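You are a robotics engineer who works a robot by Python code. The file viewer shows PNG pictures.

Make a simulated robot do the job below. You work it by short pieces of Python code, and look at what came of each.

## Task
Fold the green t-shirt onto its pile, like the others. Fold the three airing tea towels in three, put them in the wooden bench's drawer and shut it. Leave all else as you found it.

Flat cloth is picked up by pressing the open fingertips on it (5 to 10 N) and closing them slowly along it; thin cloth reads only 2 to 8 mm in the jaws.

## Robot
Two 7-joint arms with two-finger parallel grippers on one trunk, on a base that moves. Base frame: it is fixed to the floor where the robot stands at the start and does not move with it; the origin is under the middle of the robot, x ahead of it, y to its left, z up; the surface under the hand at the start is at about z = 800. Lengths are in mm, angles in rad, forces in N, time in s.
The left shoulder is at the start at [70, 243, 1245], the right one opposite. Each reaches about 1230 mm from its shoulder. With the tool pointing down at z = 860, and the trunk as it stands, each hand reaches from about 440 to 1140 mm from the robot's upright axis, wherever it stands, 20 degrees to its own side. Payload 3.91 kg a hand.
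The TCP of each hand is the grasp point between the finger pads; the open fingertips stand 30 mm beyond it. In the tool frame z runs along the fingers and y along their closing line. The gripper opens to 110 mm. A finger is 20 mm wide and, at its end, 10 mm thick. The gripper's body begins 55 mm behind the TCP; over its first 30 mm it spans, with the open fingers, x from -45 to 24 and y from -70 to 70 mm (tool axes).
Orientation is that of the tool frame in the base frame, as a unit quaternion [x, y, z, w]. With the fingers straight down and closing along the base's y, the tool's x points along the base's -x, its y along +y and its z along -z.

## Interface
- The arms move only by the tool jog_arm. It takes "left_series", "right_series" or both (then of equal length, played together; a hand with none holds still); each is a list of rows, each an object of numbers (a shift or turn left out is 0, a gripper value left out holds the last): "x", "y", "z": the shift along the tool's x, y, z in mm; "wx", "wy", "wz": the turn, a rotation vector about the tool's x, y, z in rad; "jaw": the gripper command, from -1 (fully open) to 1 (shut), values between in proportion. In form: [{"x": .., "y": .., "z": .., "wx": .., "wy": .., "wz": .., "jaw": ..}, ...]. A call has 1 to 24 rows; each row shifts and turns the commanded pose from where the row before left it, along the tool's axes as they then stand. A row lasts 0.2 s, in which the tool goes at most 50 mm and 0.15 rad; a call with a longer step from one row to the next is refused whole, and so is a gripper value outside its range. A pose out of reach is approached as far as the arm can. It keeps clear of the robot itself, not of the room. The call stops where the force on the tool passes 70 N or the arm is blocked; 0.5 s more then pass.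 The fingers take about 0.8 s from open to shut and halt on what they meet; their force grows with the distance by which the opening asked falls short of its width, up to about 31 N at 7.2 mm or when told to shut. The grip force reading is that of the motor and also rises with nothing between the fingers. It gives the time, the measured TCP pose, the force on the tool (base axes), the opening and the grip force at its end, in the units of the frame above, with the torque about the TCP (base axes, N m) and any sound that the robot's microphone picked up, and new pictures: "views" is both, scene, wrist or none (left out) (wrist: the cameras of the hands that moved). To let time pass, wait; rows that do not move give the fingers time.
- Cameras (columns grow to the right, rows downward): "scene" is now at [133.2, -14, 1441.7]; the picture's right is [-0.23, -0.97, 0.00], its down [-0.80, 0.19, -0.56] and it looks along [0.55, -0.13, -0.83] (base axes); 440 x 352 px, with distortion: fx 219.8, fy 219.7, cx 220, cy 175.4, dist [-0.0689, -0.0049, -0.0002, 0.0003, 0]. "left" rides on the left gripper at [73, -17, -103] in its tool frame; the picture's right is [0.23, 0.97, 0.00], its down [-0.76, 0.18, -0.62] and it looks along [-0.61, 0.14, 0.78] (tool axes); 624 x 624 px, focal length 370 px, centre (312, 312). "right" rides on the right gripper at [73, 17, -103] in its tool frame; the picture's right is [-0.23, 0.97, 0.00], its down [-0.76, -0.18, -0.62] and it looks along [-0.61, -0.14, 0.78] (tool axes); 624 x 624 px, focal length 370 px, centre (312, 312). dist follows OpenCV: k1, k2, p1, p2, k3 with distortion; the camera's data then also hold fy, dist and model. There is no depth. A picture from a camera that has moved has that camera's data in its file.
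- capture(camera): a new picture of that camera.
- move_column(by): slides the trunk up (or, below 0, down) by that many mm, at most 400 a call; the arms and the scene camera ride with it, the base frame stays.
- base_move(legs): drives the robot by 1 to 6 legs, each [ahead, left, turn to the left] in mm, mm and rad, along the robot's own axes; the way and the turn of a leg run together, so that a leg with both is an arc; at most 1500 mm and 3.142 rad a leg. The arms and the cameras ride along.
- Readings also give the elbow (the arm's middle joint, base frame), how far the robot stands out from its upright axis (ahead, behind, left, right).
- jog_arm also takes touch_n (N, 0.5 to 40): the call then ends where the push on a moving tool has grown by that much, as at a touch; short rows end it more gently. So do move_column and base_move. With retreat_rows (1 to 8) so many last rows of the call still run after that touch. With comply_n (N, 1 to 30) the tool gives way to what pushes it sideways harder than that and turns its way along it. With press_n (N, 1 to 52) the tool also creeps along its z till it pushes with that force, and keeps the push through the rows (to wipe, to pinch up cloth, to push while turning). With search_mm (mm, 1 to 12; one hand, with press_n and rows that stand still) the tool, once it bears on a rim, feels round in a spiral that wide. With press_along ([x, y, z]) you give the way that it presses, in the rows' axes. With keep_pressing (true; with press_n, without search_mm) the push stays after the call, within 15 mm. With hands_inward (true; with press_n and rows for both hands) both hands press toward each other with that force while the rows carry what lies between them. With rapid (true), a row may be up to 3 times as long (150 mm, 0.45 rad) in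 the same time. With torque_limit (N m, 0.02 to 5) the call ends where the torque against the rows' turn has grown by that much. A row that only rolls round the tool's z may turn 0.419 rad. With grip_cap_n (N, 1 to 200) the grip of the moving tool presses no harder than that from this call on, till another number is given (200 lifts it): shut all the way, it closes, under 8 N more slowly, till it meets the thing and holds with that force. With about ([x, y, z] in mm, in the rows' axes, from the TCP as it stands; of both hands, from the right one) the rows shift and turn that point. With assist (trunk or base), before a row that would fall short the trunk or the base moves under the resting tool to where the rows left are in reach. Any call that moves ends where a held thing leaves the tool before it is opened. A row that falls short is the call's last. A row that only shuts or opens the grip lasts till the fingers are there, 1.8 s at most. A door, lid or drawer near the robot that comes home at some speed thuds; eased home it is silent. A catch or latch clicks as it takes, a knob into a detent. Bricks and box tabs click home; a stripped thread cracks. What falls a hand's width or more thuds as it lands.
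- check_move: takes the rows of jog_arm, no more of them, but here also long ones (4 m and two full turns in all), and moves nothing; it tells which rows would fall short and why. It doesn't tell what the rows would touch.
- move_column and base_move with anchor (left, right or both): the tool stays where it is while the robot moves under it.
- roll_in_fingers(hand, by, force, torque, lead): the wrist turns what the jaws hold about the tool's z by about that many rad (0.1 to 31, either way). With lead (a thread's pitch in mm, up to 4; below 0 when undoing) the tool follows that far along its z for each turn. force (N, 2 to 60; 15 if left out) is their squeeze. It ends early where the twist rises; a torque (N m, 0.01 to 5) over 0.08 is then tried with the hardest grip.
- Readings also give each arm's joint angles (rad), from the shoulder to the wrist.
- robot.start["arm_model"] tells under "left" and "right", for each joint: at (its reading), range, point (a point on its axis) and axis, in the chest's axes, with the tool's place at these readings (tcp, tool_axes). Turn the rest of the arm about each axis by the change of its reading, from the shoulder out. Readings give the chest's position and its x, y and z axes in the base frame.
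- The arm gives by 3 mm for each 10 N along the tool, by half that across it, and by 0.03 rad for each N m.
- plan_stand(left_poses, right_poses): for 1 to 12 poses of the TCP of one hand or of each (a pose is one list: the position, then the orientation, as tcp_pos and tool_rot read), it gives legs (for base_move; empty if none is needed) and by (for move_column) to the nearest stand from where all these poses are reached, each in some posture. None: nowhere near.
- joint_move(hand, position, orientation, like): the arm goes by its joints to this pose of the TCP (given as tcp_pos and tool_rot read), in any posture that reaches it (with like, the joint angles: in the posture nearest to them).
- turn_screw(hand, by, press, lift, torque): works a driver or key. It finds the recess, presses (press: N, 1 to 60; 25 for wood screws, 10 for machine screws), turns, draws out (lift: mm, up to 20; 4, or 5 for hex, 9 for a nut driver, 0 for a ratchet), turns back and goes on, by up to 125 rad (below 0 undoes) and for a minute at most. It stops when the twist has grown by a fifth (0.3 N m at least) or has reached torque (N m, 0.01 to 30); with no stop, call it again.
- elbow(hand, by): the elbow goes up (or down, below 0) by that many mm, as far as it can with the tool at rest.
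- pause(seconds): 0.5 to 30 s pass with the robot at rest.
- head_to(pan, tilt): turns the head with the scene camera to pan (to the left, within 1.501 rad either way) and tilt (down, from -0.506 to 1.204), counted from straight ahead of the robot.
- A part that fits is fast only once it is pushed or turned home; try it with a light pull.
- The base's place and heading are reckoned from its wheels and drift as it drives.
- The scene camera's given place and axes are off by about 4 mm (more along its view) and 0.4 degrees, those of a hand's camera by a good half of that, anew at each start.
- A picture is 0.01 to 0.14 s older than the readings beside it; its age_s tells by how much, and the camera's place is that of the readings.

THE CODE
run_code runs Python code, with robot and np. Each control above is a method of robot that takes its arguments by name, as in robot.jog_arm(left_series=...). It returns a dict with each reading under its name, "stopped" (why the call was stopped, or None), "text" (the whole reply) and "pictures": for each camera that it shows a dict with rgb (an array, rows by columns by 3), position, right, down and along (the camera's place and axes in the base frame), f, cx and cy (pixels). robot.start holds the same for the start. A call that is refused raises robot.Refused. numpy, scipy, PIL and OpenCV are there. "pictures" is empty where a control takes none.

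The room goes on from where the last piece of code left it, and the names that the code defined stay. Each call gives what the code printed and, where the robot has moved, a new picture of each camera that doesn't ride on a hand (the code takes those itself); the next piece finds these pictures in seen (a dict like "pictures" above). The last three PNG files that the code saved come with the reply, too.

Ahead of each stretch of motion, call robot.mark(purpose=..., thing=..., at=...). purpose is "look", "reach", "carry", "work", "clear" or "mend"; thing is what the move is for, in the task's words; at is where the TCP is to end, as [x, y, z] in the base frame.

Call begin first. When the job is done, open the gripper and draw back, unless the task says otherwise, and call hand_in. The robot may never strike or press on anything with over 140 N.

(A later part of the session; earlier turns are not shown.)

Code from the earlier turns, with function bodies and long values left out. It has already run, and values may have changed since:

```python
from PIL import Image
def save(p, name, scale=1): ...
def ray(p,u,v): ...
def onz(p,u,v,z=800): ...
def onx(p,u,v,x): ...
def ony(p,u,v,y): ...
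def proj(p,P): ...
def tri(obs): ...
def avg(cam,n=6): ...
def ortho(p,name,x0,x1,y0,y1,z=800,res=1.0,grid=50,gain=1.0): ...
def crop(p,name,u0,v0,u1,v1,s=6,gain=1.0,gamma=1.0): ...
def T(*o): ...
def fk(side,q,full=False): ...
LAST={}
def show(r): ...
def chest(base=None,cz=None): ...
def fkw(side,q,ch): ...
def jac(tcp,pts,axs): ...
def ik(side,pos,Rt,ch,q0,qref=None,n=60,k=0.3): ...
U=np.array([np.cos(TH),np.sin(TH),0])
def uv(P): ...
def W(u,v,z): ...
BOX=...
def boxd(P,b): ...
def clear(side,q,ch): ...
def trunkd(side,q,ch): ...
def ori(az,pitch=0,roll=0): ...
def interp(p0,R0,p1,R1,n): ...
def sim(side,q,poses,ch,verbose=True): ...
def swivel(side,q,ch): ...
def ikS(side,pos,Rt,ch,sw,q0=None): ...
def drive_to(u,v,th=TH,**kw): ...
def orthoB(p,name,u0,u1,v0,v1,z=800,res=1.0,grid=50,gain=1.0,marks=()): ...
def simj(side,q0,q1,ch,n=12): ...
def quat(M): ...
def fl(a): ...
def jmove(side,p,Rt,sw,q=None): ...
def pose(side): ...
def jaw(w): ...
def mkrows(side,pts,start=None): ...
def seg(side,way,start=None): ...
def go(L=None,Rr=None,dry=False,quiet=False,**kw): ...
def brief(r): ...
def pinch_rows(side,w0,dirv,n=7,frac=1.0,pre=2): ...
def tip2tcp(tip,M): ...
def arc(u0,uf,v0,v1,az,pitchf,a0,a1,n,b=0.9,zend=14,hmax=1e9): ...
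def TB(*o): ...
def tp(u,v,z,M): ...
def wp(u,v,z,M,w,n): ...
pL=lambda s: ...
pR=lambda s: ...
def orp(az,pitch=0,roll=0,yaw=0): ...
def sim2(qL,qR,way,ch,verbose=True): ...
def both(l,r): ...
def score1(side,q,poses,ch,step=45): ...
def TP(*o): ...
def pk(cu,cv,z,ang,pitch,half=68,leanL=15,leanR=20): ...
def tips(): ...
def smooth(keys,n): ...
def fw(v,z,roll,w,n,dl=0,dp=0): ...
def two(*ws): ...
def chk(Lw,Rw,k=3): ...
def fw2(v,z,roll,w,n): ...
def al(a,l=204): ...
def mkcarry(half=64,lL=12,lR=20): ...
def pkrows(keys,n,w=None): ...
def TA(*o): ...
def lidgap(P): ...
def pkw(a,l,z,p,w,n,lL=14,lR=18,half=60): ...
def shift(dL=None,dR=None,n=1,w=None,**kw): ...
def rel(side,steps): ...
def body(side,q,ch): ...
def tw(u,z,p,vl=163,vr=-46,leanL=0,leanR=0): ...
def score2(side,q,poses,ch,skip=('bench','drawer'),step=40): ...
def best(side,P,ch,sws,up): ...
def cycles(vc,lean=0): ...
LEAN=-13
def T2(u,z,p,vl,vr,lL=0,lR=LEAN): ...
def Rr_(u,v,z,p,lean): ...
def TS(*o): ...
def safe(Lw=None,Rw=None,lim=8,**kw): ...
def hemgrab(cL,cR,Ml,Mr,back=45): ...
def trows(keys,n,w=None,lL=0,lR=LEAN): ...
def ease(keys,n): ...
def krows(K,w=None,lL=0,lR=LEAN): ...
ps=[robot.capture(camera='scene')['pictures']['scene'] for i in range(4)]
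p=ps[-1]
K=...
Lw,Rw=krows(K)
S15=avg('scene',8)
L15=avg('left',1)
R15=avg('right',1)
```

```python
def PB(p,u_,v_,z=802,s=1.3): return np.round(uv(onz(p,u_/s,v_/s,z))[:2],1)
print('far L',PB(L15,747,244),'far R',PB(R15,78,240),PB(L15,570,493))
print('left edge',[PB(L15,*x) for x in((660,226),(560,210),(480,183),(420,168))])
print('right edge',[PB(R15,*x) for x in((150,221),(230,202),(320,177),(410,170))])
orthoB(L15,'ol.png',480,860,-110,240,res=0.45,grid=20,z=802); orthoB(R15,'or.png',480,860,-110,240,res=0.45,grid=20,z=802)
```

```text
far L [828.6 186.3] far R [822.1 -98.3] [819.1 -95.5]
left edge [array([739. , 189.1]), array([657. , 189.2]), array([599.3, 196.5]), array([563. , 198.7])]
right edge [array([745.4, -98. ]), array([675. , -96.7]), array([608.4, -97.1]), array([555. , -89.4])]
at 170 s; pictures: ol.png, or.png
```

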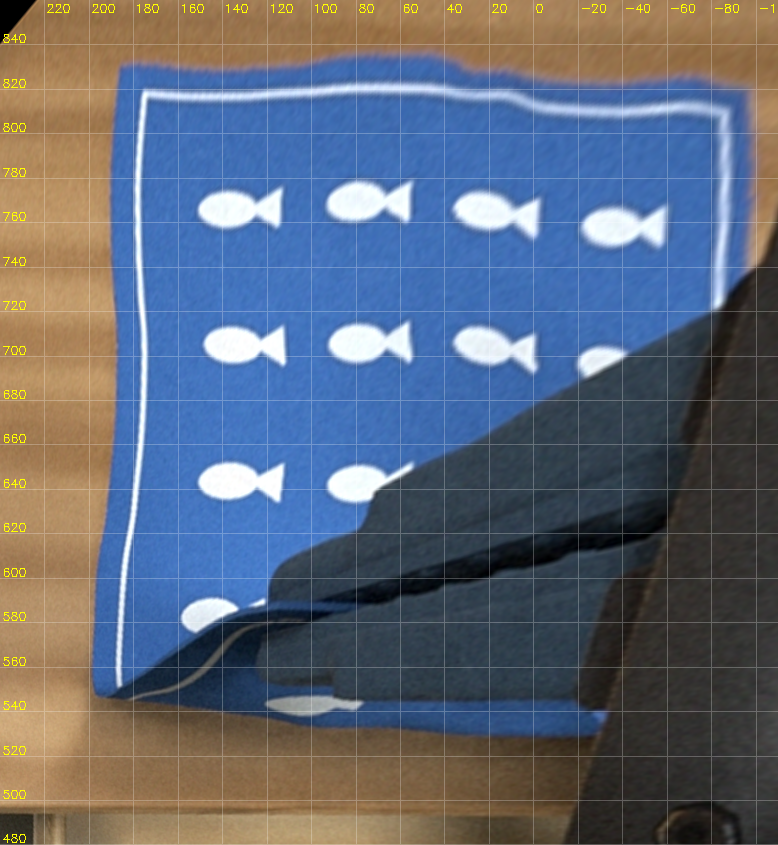

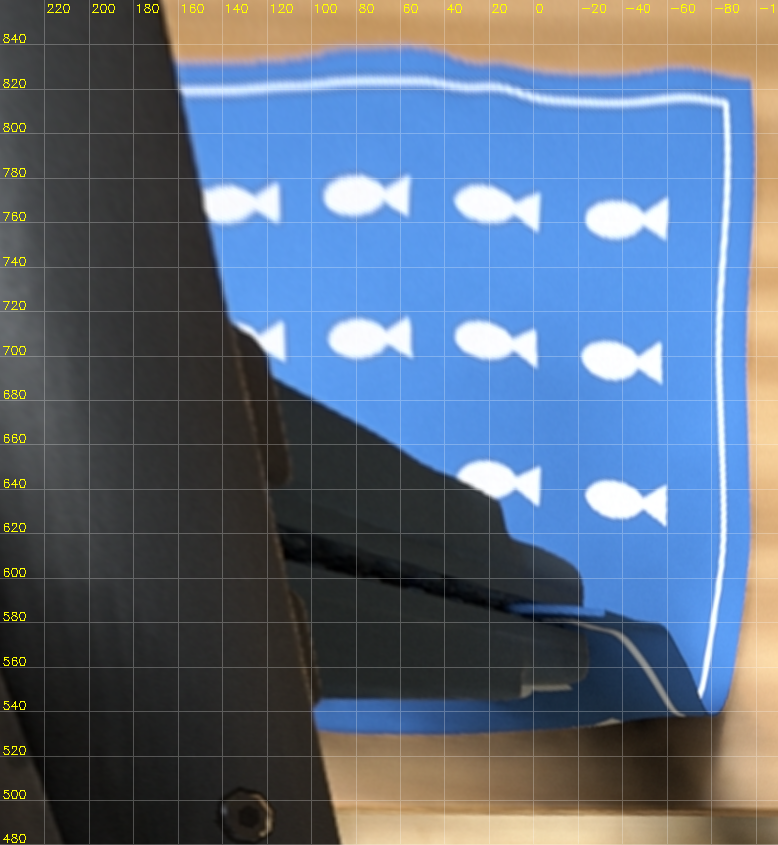

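```python
def srows(K,w=None,lL=0,lR=LEAN):
    """K rows: u,z,vc,pitch,half,du (left further by du, right nearer)"""
    Lw=[];Rw=[]
    for k in K:
        b_=T2(k[0],k[1],k[3],k[2]+k[4],k[2]-k[4],lL,lR); Lw.append((b_[0]+W(k[5],0,0),b_[1],w)); Rw.append((b_[2]-W(k[5],0,0),b_[3],w))
    return Lw,Rw
robot.mark(purpose='work',thing='blue tea towel, fold the first third in',at=fl(W(655,162,842)))
K=smooth([(518.3,931.5,68.7,18,113.9,-0.8),(560,905,62,11,114,1),(612,858,53,2,115,3),(651,813,48,-8,116,4)],11)
Lw,Rw=srows(K); safe(Lw,Rw)
L15=avg('left',1); R15=avg('right',1); save(L15,'l7.png',1.3); save(R15,'r7.png',1.3)
S15=avg('scene',8);orthoB(S15,'o8.png',450,950,-200,350,gain=1.5,res=0.6,z=802)
```

```text
plan {'l.bench': 9, 'l.jm': 13, 'r.bench': 9, 'r.jm': 3} swivel 22 22
t 172.7 stopped None
  left [659.8 163.4 842.5] F [-0.2  0.1  0.4] open 1.9 gf 30.9 E [259. 435. 979.] q [ 0.45  0.13 -0.58  1.45  0.43 -1.87 -0.96]
  right [651.  -61.7 841.5] F [ 0.2 -0.1 -0.7] open 1.9 gf 31.3 E [ 202. -191.  968.] q [ 0.38  0.2  -0.43  1.51  0.16 -1.97 -1.25]
   {"left joints allow a turn about the tool's z of": [2.443, -1.571], "right joints allow a turn about the tool's z of": [1.745, -2.269], 'stops so far': 1}
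  tips [array([655.7, 163.5, 812.8]), array([646.9, -68.3, 812.5])]
at 173 s; pictures: scene, l7.png, r7.png, o8.png
```

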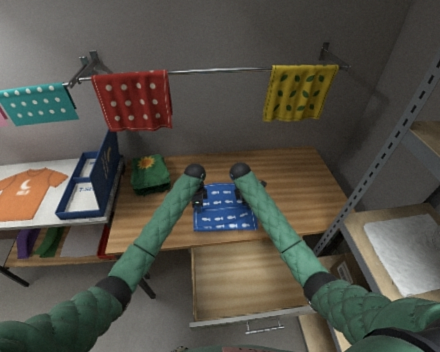

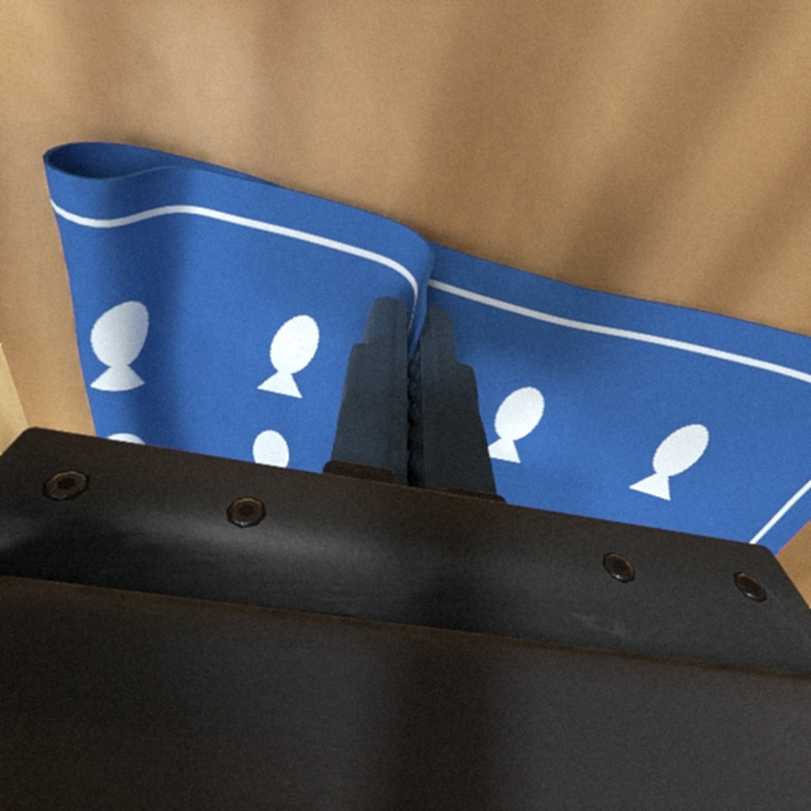

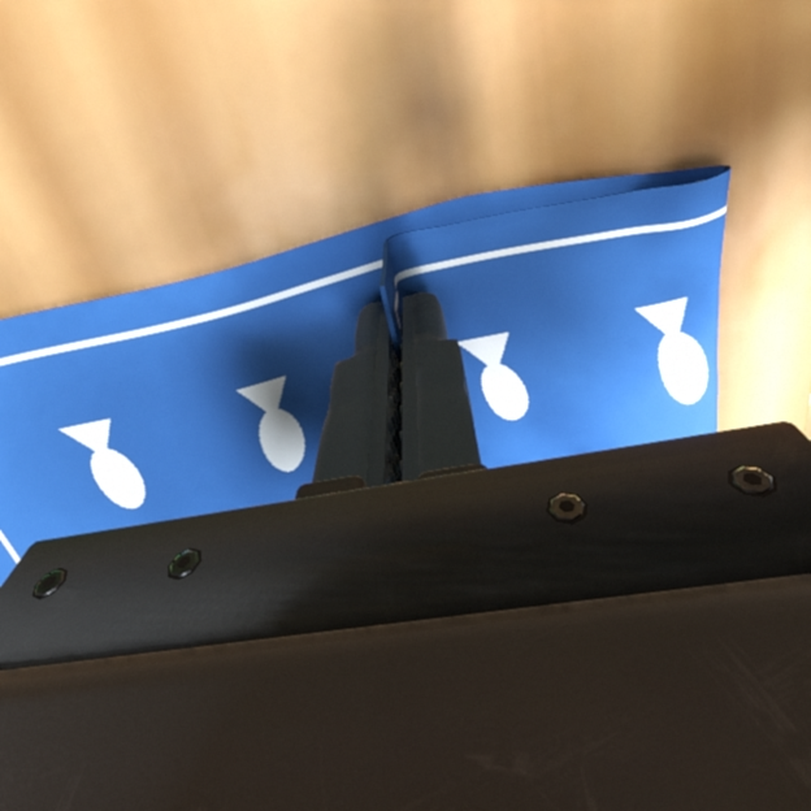

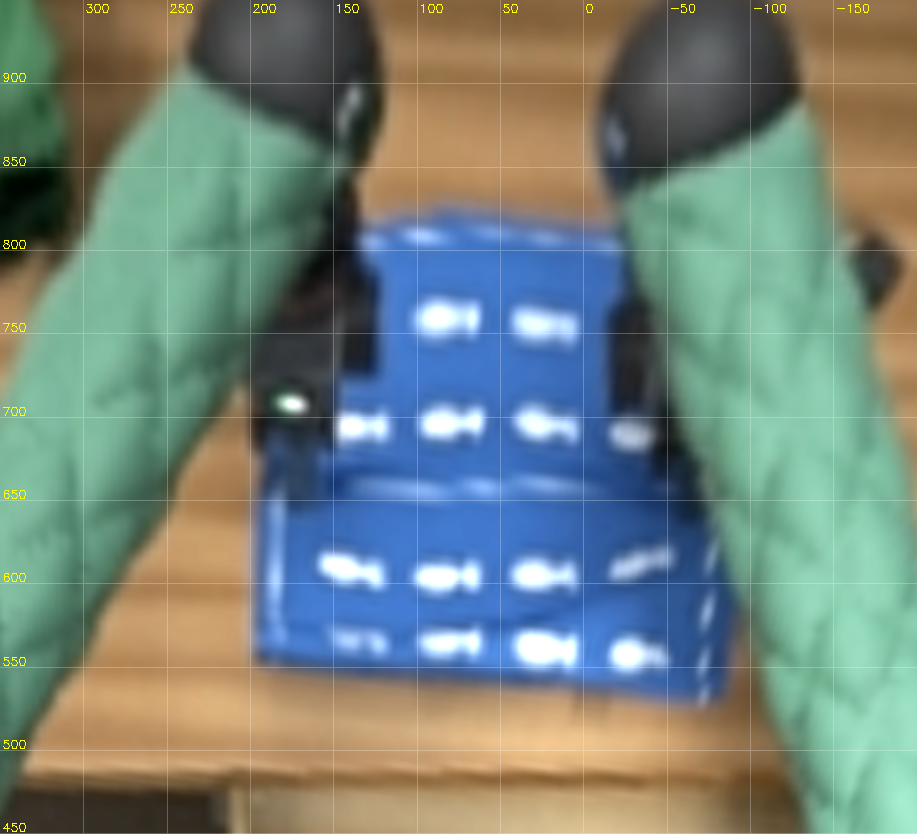

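```python
def sway(ks):
    """ks: (u,z,vc,pitch,half,du,opening,nrows[,lR])"""
    L=[];Rr=[]
    for k in ks:
        lR=k[8] if len(k)>8 else LEAN
        l,r_=srows([k[:6]],lR=lR); L.append((l[0][0],l[0][1],k[6],k[7])); Rr.append((r_[0][0],r_[0][1],k[6],k[7]))
    return seg('left',L),seg('right',Rr)
robot.mark(purpose='clear',thing='blue tea towel, first third',at=fl(W(790,165,880)))
Lw,Rw=sway([(660,814,48,-8,116,4,22,2),(692,815,48,-5,116,4,30,3),(770,855,46,4,118,4,32,3,-8)])
safe(Lw,Rw)
L15=avg('left',2); R15=avg('right',2); save(L15,'l7.png',1.3)
orthoB(L15,'ol.png',500,860,20,240,res=0.4,grid=20,z=802); orthoB(R15,'or.png',500,860,-140,80,res=0.4,grid=20,z=802)
```

```text
plan {'l.bench': 10, 'l.jm': 14, 'r.bench': 9, 'r.jm': 3} swivel 25 21
t 175.9 stopped None
  left [772.4 165.  884.8] F [-0.1 -0.3  0.2] open 33.0 gf 0.1 E [ 325.  425. 1021.] q [ 0.59  0.12 -0.59  1.32  0.37 -1.7  -1.  ]
  right [764.6 -66.9 885.4] F [ 0.2 -0.2  0. ] open 32.6 gf 0.0 E [ 270. -184. 1003.] q [ 0.52  0.18 -0.4   1.38  0.18 -1.77 -1.28]
   {"left joints allow a turn about the tool's z of": [2.269, -1.92], "right joints allow a turn about the tool's z of": [2.094, -2.094], 'stops so far': 1}
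  tips [array([774.5, 165. , 854.9]), array([766.6, -71.2, 855.8])]
at 176 s; pictures: scene, l7.png, ol.png, or.png
```

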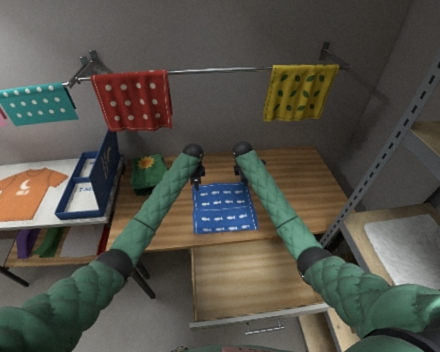

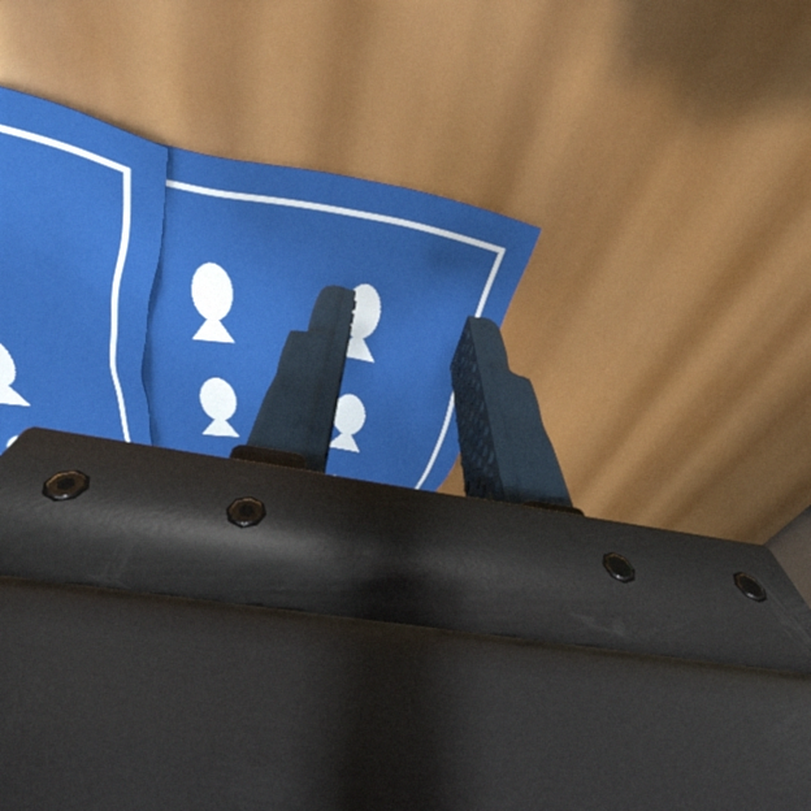

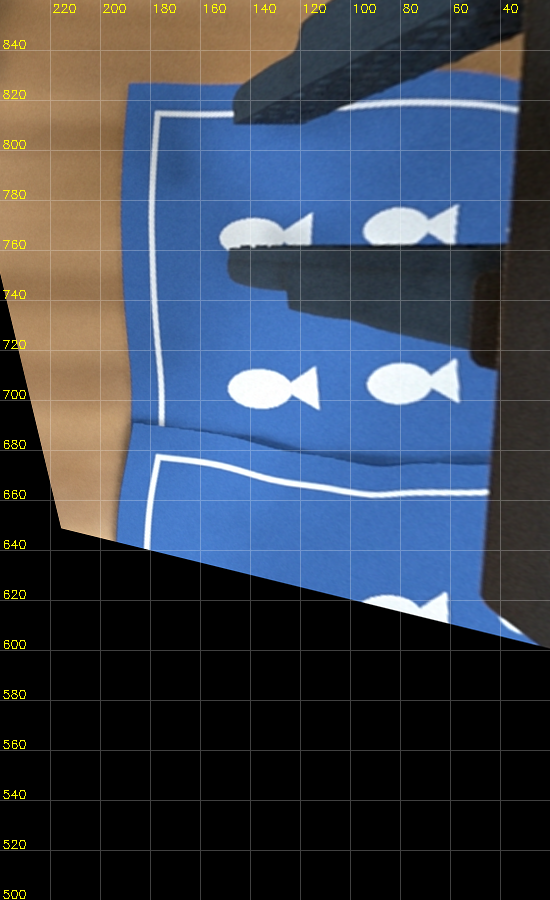

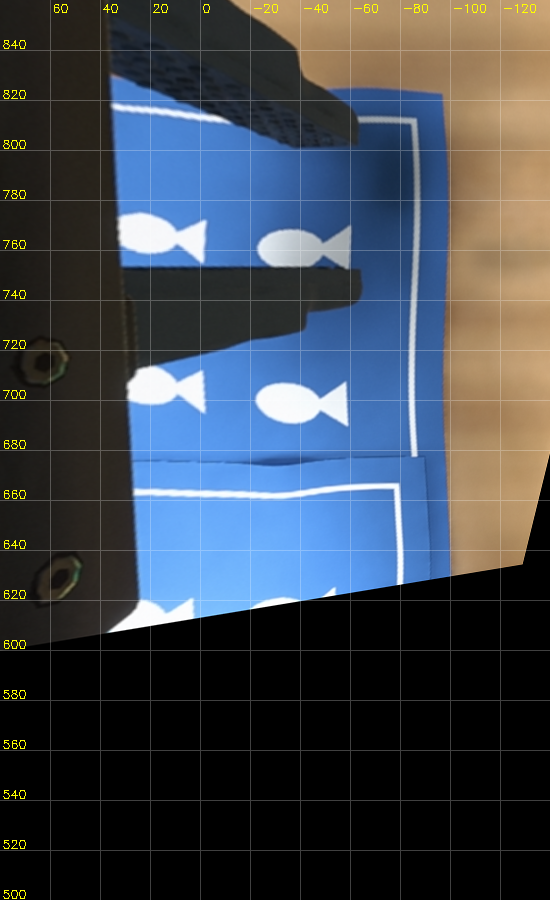

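```python
def press_pinch(w0,dirv,n=6,pre=5,F=7,frac=0.9):
    r=robot.jog_arm(left_series=pinch_rows('left',w0,dirv,n=n,frac=frac,pre=pre),right_series=pinch_rows('right',w0,dirv,n=n,frac=frac,pre=pre),press_n=F); LAST.update(r); brief(r); print('  tips',tips())
robot.mark(purpose='reach',thing='blue tea towel, far corners',at=fl(W(804,170,832)))
Lw,Rw=sway([(801.5,822,46,0,124,2.5,32,3,-5),(801,806,46,0,124,2.5,32,2,-5)])
safe(Lw,Rw)
robot.mark(purpose='work',thing='blue tea towel, fold the last third over',at=fl(W(580,170,840)))
press_pinch(32,-U)
L15=avg('left',1); R15=avg('right',1); save(L15,'l7.png',1.3); save(R15,'r7.png',1.3)
```

```text
plan {'l.bench': 5, 'r.bench': 5, 'r.jm': 24} swivel 25 20
t 178.1 stopped None
  left [802.7 169.9 836.4] F [-0.   0.4  0.4] open 33.0 gf 0.0 E [ 350.  403. 1040.] q [ 0.65  0.08 -0.59  1.1   0.4  -1.62 -1.06]
  right [798.7 -75.3 835.9] F [-0.1  0.3  0. ] open 32.6 gf 0.2 E [ 300. -170. 1022.] q [ 0.58  0.15 -0.38  1.16  0.24 -1.68 -1.33]
   {"left joints allow a turn about the tool's z of": [2.094, -2.443], "right joints allow a turn about the tool's z of": [2.618, -1.92], 'stops so far': 1}
  tips [array([802.6, 170. , 806.4]), array([798.8, -77.8, 806. ])]
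t 180.9 stopped None
  left [789.6 170.4 831.7] F [ 1.5 -0.3  8.1] open 2.6 gf 30.9 E [ 339.  410. 1031.] q [ 0.63  0.09 -0.59  1.14  0.39 -1.62 -1.05]
  right [784.9 -75.7 832.4] F [2.  0.1 8. ] open 2.6 gf 30.6 E [ 287. -174. 1013.] q [ 0.56  0.16 -0.38  1.2   0.24 -1.68 -1.32]
   {'left_mean force': [1.78, -0.45, 7.61], 'right_mean force': [2.3, -0.04, 7.96], "left joints allow a turn about the tool's z of": [2.269, -2.443], "right joints allow a turn about the tool's z of": [2.618, -1.92], 'stops so far': 1}
  tips [array([789.8, 170.4, 801.7]), array([785.3, -78.2, 802.5])]
at 181 s; pictures: scene, l7.png, r7.png
```

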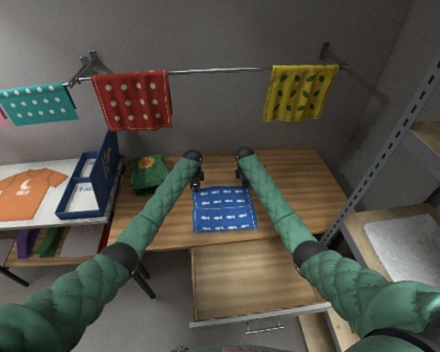

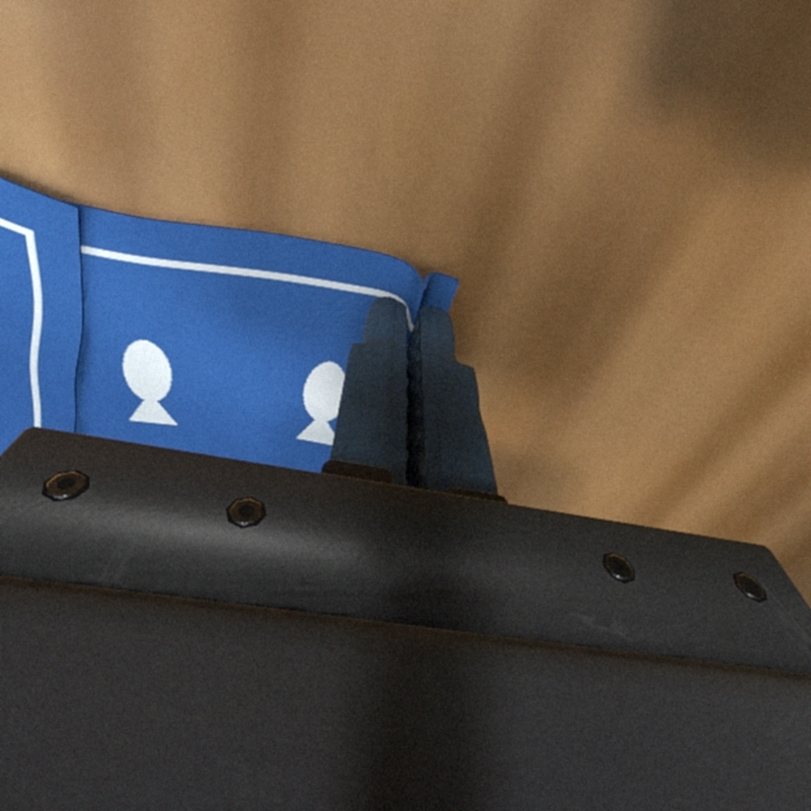

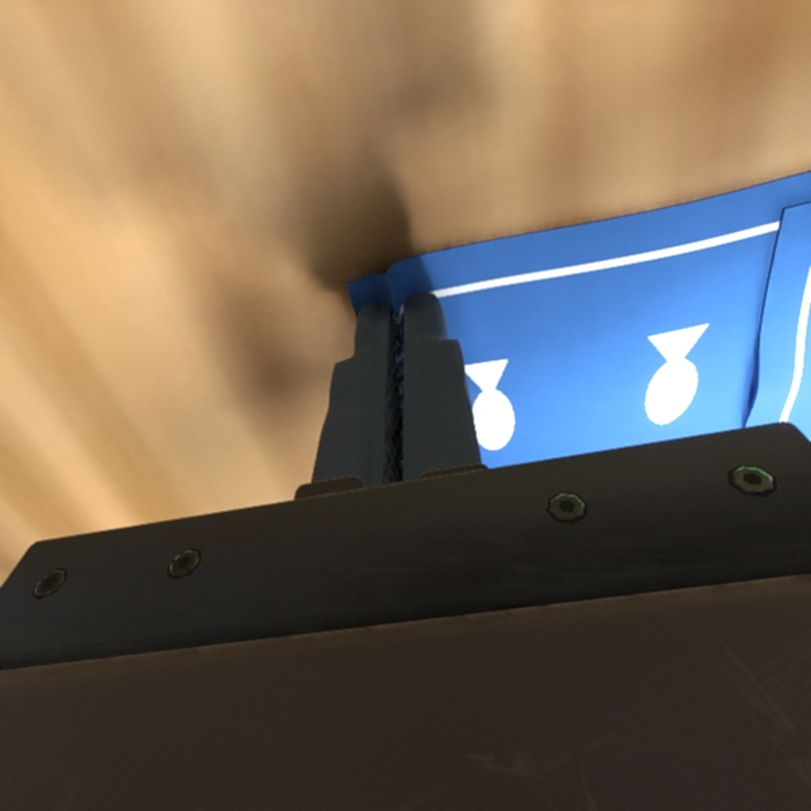

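```python
def sag(dz=2.4):
    for s in('left','right'): LAST[s+'_tcp_pos']=list(np.array(LAST[s+'_tcp_pos'])-[0,0,dz])
sag()
K=smooth([(787.5,800,46,0,124.3,2.3),(778,835,46,6,124.3,2.5),(745,872,47,17,124.3,3),(690,888,49,30,124.3,4.5),(635,866,51,40,124.3,6),(594,821,52,45,124.3,6.5)],14)
Lw,Rw=srows(K,lR=-5); safe(Lw,Rw)
L15=avg('left',1); R15=avg('right',1); save(L15,'l7.png',1.3); save(R15,'r7.png',1.3)
S15=avg('scene',8);orthoB(S15,'o8.png',450,950,-200,350,gain=1.5,res=0.6,z=805)
```

```text
plan {'l.bench': 3, 'r.bench': 3} swivel 27 22
t 184.3 stopped None
  left [578.1 174.9 842. ] F [ 1.   0.1 -0.4] open 2.6 gf 31.7 E [104. 544. 942.] q [ 0.15  0.34 -0.77  1.86 -0.26 -1.21 -0.64]
  right [565.5 -70.1 842.1] F [-1.  -1.1  1.4] open 2.6 gf 31.3 E [ -30. -252.  933.] q [-0.07  0.33 -0.38  1.94 -0.16 -1.07 -1.03]
   {"left joints allow a turn about the tool's z of": [3.84, -1.396], "right joints allow a turn about the tool's z of": [1.222, -3.665], 'stops so far': 1}
  tips [array([599.2, 175. , 820.7]), array([586.5, -72.7, 820.8])]
at 185 s; pictures: scene, l7.png, r7.png, o8.png
```

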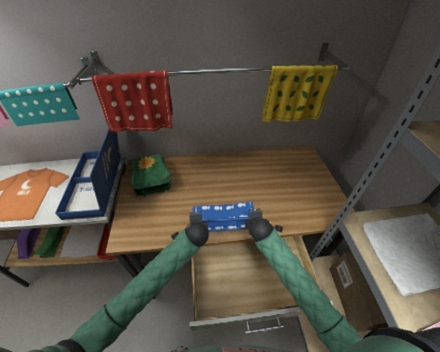

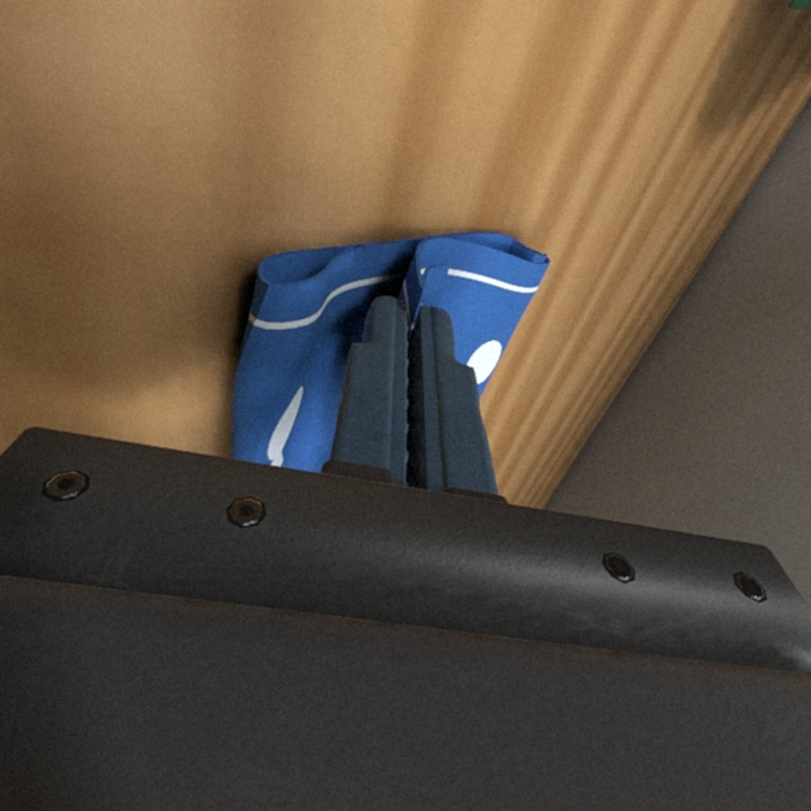

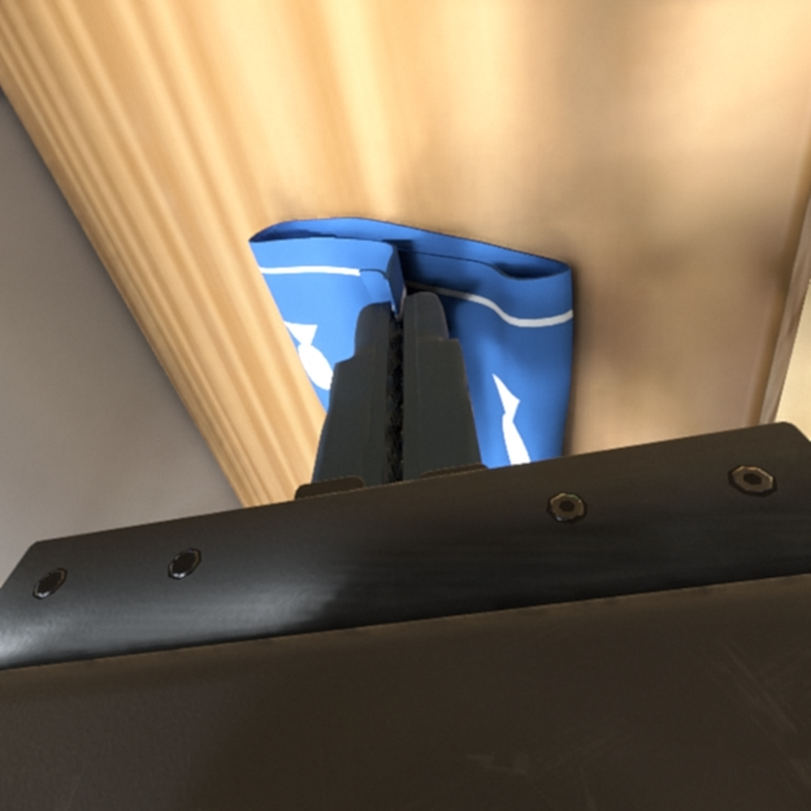

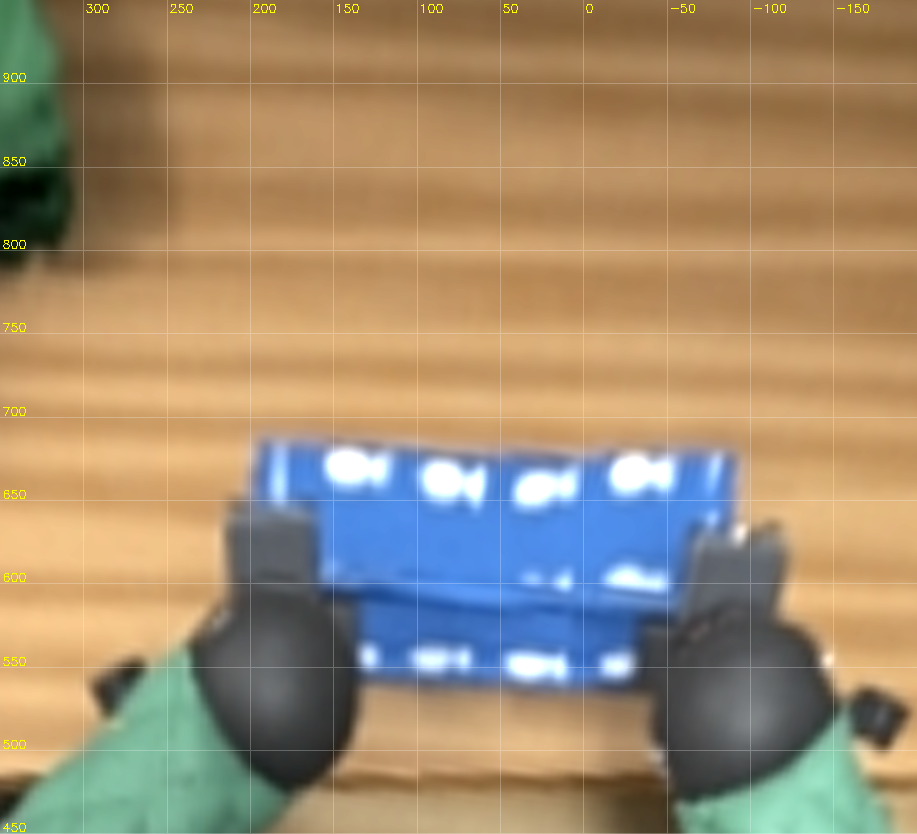

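```python
import inspect
print(tips())
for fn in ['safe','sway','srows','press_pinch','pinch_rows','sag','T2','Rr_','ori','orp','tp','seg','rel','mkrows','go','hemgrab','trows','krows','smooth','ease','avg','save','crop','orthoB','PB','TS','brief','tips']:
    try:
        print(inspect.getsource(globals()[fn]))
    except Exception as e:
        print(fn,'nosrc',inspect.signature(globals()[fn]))
```

```text
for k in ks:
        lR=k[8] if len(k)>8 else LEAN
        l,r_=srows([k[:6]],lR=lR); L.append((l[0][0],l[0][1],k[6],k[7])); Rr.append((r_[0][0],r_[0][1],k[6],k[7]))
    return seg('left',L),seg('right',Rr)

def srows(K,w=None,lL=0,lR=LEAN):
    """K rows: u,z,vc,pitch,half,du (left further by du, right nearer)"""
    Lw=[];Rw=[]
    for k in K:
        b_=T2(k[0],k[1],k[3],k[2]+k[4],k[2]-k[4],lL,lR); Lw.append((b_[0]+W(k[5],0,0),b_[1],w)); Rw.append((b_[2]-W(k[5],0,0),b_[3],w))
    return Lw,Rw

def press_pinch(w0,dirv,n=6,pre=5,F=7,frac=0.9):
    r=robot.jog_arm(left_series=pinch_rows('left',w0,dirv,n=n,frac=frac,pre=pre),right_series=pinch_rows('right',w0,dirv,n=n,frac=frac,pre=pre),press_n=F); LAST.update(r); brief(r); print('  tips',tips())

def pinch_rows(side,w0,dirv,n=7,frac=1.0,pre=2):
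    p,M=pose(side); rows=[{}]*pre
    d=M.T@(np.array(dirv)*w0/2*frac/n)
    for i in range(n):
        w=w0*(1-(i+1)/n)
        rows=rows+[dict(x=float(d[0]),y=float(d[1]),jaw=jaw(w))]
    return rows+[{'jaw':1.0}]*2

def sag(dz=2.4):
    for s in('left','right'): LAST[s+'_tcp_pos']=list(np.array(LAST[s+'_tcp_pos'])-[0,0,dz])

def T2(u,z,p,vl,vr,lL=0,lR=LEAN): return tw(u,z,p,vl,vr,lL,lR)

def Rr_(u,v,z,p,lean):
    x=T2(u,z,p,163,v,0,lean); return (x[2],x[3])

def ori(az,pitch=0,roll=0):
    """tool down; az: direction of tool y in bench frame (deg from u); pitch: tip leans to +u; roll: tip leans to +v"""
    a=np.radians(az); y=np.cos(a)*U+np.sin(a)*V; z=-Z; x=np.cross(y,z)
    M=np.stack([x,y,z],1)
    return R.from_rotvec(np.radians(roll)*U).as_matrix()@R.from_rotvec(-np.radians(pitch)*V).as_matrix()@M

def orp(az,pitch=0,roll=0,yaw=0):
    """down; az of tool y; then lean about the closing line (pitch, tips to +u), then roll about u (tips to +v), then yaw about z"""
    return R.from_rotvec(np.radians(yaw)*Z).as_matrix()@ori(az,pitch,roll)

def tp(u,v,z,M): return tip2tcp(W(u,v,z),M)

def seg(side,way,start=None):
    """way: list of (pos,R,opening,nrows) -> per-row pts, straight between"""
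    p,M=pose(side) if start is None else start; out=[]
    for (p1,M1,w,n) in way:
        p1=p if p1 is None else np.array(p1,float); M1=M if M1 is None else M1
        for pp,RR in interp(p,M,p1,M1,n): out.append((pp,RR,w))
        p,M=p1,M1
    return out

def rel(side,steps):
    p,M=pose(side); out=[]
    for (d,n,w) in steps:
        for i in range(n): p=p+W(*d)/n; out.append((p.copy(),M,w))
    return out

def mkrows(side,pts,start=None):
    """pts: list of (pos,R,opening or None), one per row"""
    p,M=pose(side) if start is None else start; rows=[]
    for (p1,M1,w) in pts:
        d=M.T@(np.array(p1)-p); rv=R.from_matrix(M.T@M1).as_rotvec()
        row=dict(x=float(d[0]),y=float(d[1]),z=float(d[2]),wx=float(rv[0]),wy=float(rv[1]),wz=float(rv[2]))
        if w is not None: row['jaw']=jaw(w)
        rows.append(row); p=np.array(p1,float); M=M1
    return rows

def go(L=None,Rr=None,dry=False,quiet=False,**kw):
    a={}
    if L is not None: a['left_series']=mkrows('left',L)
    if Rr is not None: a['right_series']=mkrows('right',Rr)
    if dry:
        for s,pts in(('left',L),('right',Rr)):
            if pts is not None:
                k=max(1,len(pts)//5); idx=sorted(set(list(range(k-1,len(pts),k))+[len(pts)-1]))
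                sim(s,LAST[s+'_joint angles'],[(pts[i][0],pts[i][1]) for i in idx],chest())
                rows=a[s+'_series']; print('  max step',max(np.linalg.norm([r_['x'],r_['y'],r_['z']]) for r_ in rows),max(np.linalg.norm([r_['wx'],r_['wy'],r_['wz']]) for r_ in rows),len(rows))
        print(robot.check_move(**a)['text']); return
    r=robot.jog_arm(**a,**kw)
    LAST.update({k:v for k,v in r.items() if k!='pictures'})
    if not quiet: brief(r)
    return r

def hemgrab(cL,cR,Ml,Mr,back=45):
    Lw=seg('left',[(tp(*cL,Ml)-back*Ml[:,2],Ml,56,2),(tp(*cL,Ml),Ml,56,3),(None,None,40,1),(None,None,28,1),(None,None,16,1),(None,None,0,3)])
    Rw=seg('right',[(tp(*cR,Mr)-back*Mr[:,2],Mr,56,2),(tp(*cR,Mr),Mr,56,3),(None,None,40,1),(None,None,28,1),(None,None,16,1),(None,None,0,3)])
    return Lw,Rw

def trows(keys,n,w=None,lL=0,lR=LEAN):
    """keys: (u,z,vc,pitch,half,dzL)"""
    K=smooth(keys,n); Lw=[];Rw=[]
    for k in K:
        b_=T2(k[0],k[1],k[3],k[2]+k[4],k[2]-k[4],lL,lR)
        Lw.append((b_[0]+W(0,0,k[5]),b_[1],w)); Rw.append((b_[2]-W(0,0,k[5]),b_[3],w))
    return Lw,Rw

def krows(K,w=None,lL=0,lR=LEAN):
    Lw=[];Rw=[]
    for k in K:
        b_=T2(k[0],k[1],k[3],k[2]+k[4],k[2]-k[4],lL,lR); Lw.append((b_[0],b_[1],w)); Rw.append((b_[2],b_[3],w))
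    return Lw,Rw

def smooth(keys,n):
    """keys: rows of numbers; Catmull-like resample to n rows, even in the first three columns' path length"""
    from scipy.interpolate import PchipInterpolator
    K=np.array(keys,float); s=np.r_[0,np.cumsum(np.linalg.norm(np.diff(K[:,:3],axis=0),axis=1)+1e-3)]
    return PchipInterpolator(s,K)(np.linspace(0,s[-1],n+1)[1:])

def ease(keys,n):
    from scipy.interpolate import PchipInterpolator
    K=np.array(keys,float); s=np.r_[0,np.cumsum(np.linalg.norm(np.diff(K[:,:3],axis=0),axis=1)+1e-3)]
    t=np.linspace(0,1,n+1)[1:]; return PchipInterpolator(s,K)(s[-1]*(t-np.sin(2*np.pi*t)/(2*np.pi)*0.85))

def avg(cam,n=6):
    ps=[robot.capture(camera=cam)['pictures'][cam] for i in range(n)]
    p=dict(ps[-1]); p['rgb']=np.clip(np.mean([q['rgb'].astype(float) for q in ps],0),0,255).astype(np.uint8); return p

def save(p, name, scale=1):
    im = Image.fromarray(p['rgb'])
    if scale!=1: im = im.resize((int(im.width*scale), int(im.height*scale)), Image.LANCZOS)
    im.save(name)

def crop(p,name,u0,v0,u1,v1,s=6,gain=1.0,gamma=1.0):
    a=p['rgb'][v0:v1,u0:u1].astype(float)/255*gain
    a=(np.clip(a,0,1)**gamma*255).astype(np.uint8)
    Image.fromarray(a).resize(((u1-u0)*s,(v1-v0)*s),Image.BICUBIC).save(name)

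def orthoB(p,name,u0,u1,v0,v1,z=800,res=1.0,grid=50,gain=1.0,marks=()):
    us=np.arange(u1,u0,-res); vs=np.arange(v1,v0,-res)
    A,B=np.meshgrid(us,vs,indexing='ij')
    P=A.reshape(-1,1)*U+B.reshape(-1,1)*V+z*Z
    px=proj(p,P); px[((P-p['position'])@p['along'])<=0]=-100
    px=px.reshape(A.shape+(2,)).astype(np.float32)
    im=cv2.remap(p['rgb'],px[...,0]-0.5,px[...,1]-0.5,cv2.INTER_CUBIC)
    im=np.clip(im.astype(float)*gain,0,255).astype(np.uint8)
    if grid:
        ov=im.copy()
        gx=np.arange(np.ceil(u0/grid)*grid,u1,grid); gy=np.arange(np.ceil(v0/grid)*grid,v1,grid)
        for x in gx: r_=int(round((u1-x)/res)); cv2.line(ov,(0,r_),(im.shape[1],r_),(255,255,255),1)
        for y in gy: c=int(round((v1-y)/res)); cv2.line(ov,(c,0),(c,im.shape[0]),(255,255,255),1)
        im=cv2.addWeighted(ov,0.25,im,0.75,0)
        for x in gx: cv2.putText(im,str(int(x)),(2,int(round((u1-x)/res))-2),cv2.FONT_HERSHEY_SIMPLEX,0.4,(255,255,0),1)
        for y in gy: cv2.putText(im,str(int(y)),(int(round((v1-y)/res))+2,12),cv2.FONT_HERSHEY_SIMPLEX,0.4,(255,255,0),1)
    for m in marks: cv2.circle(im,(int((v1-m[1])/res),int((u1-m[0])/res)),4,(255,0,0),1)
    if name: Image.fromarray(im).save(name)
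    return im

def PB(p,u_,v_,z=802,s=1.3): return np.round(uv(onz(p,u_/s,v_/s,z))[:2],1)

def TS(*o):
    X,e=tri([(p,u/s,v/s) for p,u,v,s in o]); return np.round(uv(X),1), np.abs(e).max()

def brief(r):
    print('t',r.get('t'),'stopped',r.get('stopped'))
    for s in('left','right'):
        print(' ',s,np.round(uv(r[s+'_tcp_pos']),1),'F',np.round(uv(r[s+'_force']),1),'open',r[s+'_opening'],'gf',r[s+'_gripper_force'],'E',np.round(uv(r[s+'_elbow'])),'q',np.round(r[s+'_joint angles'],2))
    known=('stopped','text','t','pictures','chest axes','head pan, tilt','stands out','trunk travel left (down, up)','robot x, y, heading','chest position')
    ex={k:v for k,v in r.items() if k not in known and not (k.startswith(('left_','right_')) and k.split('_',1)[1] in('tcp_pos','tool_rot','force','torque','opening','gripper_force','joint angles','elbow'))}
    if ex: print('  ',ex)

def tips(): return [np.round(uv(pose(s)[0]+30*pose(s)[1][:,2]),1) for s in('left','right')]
at 185 s; pictures: none, as the robot has not moved
```

```python
print(tips())
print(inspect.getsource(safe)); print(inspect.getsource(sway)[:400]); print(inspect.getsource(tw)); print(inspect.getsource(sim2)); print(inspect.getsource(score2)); print(BOX)
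ps=avg('scene'); pl=avg('left'); pr=avg('right')
save(ps,'s.png',2.5); save(pl,'l.png',1.3); save(pr,'r.png',1.3)
```

```text
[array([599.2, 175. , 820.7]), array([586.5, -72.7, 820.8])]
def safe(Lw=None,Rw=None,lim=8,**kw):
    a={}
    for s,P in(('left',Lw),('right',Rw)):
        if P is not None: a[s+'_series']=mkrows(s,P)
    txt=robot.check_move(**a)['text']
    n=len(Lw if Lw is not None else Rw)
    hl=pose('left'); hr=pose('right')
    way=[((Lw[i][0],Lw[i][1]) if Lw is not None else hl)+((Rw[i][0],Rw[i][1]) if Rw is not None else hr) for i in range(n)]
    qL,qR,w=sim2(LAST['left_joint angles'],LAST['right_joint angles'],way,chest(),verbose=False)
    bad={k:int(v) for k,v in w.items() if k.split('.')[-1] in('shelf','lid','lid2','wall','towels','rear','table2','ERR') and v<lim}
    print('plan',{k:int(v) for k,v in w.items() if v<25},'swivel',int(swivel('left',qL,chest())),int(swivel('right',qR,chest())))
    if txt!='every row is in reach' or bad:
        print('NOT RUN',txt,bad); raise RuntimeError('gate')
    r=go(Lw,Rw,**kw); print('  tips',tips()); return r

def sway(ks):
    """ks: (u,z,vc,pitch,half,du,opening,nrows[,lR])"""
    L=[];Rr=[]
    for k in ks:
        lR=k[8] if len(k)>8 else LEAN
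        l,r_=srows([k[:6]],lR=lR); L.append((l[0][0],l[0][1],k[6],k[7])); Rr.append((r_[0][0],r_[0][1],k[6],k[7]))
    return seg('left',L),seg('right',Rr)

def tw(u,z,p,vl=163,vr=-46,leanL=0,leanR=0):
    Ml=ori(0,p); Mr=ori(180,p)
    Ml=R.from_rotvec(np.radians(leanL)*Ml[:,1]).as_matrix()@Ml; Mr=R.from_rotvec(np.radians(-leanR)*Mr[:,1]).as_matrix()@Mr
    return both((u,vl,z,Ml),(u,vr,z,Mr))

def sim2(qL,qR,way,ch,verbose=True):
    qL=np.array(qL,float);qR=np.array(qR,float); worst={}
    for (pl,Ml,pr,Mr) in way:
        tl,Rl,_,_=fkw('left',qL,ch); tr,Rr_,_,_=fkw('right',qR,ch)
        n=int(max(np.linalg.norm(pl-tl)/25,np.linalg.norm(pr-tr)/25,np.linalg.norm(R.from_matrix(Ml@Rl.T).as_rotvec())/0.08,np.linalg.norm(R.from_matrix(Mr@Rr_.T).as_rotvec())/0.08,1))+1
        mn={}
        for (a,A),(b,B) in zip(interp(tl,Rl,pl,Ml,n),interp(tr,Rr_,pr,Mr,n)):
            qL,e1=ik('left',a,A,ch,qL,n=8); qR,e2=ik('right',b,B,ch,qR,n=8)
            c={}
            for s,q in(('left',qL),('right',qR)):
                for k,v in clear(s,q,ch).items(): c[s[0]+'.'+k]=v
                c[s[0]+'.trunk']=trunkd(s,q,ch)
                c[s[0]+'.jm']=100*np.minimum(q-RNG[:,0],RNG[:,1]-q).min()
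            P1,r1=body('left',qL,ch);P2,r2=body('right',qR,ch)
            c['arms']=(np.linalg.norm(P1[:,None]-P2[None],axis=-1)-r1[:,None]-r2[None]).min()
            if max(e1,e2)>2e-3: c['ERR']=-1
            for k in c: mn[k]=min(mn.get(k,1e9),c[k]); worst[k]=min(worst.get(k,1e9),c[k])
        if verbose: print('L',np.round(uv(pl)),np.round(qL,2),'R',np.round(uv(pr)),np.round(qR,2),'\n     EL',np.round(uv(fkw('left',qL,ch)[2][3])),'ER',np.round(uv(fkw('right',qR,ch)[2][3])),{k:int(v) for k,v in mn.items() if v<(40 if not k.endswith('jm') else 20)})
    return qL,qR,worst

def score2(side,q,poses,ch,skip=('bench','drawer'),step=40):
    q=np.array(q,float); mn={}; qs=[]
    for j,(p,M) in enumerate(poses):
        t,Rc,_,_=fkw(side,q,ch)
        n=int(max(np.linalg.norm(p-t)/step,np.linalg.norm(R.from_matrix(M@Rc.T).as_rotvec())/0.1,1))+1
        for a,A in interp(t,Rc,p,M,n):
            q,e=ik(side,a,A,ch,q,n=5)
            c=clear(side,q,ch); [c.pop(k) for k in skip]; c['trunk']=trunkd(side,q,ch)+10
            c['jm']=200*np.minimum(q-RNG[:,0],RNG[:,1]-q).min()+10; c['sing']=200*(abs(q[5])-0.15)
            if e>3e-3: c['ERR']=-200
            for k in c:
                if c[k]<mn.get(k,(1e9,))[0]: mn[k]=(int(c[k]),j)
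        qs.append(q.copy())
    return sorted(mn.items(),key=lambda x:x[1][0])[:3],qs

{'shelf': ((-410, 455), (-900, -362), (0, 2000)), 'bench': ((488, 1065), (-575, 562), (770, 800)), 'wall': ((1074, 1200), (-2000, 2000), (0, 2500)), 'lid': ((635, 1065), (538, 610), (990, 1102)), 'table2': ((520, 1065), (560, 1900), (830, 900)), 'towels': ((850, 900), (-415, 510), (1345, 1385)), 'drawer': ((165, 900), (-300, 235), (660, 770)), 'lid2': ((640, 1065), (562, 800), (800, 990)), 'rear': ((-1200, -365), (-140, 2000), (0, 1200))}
at 185 s; pictures: s.png, l.png, r.png
```

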